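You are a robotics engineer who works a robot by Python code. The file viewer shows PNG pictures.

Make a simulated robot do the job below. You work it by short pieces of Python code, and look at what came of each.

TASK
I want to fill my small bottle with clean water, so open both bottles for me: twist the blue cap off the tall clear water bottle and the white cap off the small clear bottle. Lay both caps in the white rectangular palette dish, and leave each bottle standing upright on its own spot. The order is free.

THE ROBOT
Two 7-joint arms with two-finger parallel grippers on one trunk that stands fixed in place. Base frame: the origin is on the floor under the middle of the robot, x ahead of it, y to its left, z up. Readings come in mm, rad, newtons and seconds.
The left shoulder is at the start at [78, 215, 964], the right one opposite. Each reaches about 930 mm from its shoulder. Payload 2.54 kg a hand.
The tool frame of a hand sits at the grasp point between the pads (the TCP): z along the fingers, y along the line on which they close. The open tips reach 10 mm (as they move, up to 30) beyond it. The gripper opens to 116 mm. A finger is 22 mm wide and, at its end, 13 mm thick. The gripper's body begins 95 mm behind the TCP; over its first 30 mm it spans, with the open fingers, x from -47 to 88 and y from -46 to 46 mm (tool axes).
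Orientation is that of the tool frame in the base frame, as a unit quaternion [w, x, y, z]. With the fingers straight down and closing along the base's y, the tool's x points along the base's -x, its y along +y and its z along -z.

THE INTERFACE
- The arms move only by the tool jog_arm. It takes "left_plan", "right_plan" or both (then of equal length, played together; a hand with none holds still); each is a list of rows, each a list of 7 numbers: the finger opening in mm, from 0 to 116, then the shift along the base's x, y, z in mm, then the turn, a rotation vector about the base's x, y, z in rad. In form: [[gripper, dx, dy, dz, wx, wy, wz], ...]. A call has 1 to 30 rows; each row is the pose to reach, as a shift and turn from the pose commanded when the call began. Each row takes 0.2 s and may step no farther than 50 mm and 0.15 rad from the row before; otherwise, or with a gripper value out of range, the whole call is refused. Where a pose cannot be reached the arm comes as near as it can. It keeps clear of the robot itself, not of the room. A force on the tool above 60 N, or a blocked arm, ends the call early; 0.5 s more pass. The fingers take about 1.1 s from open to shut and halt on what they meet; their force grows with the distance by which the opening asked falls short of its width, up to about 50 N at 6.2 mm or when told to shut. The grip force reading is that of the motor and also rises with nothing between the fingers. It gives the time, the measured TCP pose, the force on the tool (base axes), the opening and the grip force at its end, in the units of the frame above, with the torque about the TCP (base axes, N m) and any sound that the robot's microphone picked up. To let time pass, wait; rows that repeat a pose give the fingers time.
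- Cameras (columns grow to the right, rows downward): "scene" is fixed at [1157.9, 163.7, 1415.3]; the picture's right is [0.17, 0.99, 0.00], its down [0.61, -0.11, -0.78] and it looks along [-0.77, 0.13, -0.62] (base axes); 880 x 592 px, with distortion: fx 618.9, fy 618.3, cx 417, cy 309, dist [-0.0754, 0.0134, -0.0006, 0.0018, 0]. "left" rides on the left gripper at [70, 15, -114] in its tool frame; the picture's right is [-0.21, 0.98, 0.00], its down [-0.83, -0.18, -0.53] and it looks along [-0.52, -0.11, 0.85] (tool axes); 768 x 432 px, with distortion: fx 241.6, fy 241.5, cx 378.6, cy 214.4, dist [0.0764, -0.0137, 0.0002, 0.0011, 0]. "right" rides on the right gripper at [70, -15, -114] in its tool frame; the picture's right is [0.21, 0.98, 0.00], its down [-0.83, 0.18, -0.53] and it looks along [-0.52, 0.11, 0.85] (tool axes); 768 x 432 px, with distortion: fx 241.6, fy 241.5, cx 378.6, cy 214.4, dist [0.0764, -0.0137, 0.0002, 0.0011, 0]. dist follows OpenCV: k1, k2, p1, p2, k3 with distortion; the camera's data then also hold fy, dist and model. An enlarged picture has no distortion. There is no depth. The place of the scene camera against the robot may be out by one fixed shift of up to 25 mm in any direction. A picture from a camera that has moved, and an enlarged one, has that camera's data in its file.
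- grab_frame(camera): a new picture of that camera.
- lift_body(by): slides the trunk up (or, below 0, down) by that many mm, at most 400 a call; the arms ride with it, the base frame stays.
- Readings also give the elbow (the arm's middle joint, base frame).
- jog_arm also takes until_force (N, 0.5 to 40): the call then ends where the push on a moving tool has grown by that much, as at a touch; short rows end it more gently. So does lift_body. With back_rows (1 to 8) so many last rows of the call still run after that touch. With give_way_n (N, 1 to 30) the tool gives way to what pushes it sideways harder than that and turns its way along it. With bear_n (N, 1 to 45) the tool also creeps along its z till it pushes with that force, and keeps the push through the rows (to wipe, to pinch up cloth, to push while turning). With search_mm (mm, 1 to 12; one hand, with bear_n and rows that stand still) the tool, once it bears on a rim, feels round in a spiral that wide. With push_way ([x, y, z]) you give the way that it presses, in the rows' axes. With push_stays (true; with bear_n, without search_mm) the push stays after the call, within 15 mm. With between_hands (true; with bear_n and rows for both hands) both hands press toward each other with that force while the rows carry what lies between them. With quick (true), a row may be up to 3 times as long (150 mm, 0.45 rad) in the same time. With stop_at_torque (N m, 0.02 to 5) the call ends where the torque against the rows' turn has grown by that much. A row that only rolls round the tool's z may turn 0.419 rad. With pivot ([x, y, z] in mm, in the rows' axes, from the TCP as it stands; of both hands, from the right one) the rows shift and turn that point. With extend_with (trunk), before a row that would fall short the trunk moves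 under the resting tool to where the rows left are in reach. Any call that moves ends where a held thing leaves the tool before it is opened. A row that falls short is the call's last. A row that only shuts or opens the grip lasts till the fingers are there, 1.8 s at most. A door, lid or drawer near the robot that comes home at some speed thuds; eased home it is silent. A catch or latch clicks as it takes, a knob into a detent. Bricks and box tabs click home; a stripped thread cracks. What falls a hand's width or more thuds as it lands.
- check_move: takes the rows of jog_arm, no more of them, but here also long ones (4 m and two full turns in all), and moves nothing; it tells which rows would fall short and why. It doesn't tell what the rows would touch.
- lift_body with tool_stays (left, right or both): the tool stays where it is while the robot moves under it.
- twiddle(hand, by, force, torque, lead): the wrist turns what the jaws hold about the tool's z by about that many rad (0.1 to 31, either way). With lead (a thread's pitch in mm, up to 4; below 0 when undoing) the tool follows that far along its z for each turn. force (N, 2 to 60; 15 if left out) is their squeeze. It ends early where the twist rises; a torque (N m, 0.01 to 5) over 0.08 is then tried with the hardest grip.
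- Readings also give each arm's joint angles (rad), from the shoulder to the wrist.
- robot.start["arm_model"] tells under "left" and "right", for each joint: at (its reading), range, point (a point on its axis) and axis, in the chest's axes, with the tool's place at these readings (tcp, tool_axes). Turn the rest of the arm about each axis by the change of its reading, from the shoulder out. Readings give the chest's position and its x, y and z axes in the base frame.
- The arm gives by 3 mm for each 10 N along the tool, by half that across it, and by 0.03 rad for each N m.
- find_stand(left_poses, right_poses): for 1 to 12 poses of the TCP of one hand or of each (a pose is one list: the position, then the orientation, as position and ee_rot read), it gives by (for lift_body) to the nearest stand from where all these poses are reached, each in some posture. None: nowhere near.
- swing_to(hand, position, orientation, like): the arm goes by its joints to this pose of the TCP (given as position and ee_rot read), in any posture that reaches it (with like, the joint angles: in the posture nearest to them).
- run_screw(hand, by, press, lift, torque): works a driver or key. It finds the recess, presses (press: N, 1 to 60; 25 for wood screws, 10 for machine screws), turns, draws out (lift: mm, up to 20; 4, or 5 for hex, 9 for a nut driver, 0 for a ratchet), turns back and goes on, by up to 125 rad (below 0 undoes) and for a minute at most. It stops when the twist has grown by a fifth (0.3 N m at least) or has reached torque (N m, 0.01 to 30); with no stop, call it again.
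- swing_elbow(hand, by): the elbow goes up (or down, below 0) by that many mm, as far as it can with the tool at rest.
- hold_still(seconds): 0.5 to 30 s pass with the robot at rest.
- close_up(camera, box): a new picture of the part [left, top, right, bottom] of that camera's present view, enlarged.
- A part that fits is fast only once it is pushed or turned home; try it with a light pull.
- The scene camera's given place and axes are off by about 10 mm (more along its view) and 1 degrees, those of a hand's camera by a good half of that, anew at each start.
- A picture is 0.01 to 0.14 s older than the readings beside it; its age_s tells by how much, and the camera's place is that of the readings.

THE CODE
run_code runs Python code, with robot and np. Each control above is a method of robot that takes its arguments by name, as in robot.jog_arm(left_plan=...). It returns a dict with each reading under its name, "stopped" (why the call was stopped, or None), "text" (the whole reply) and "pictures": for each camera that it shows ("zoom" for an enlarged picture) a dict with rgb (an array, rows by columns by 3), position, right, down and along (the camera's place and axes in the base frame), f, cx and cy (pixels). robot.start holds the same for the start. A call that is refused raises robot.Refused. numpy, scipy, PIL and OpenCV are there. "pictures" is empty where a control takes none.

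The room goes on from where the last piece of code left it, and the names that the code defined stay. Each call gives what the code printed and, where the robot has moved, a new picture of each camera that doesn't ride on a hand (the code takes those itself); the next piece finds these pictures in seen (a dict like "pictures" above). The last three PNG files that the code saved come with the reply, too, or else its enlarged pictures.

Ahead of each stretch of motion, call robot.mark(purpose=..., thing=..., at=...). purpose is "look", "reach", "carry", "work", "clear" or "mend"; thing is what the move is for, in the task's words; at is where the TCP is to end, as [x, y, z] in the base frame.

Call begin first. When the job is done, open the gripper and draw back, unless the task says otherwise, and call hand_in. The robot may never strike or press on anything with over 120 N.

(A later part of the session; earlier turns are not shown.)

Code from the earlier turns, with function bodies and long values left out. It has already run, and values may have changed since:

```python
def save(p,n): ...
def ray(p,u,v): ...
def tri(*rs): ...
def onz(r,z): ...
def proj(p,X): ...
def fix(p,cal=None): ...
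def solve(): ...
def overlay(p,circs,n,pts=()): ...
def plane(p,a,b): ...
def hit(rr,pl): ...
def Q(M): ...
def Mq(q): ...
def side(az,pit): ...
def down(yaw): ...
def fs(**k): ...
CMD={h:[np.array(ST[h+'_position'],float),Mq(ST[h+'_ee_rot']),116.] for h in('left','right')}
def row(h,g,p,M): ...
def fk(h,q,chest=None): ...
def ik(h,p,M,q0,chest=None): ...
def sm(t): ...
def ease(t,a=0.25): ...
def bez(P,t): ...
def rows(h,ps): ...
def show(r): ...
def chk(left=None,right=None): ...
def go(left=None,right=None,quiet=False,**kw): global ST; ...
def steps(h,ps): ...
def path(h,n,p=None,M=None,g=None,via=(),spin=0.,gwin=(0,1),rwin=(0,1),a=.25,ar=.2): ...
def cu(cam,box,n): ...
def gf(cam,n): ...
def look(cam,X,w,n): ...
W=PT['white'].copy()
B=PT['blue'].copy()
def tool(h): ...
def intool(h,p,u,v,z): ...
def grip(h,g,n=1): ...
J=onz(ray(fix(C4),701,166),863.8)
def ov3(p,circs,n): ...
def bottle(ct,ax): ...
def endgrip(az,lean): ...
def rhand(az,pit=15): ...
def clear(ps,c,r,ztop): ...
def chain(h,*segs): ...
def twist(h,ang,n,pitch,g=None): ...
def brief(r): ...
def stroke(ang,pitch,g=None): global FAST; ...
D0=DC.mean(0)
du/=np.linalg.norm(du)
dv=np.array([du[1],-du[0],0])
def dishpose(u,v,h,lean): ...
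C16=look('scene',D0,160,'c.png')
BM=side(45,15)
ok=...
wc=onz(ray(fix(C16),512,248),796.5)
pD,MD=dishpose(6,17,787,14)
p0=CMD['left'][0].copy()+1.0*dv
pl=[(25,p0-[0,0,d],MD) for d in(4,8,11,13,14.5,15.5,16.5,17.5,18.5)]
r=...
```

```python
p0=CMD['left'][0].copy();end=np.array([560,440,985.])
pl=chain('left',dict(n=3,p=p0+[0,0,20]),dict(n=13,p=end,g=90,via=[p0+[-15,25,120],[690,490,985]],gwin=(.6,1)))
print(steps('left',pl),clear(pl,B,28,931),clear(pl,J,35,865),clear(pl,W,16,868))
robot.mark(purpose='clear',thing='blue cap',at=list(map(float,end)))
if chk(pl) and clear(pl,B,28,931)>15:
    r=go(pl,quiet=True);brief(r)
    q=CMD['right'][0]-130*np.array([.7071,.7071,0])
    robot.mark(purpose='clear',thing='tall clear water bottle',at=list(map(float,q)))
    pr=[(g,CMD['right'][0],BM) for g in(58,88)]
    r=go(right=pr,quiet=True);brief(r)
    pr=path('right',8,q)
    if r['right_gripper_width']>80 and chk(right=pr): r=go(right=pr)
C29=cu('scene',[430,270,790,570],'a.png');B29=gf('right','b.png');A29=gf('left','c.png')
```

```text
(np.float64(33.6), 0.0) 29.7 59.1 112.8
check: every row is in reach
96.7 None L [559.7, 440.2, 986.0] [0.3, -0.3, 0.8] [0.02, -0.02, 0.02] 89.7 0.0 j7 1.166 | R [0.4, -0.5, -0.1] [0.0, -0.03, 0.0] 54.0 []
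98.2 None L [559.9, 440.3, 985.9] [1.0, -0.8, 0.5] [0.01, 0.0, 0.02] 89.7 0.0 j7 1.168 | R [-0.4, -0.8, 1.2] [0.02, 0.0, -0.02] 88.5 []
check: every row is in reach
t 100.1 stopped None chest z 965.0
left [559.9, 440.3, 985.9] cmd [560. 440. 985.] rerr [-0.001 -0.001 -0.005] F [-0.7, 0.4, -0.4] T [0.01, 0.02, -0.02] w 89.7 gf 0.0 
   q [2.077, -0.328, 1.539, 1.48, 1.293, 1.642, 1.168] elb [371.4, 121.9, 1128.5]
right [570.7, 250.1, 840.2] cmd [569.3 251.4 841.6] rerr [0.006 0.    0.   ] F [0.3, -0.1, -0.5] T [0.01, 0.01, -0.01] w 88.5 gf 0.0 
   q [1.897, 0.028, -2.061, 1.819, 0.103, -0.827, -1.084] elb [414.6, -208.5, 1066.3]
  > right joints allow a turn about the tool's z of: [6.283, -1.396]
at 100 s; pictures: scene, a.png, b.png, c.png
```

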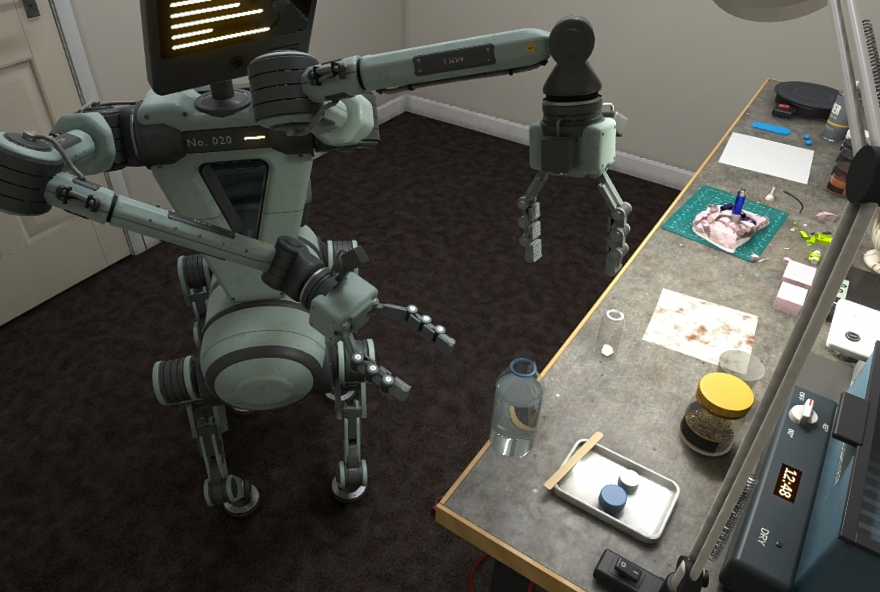

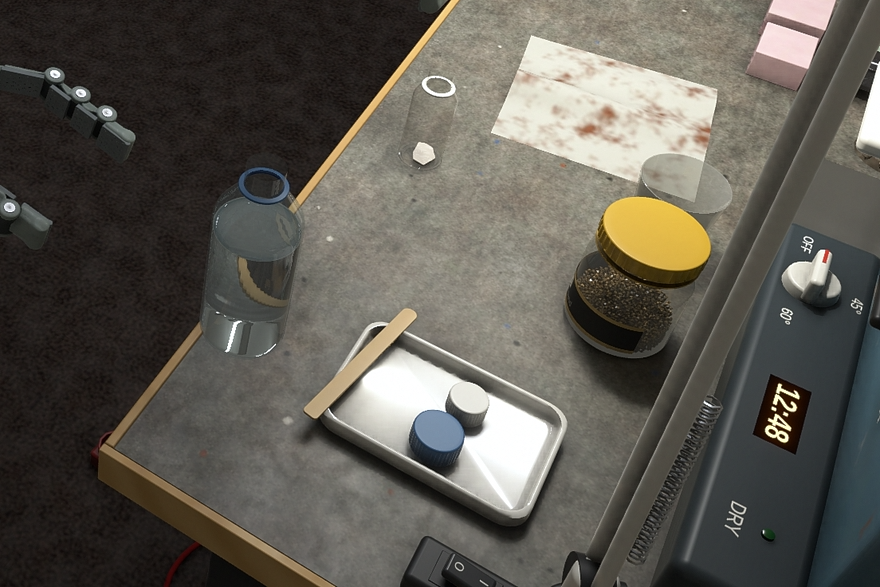

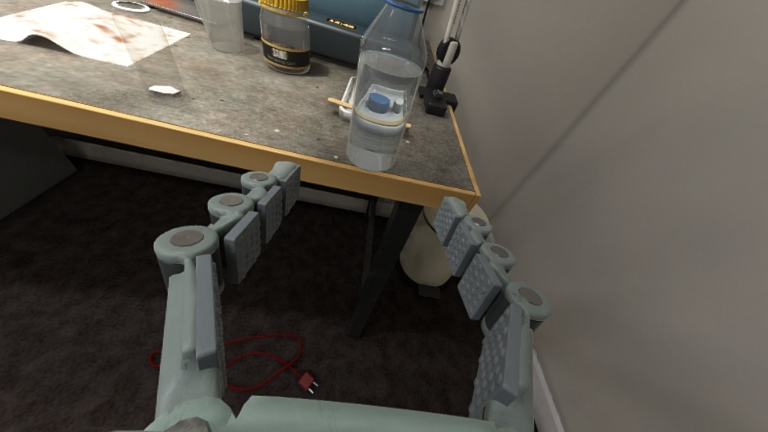

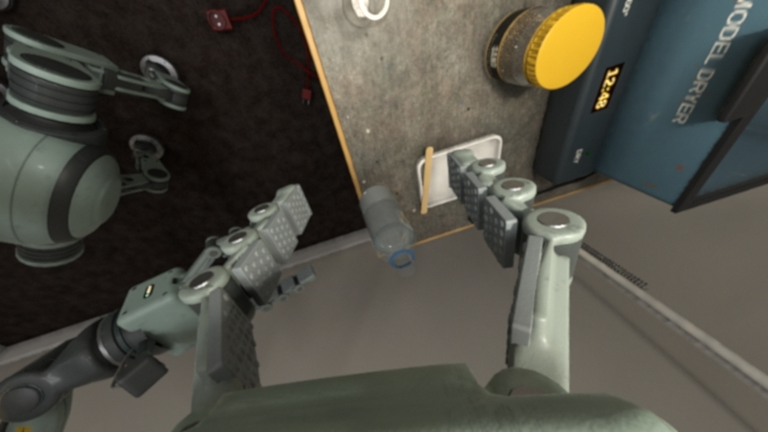

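Request:
hand_in()

```text
Handed in.
```

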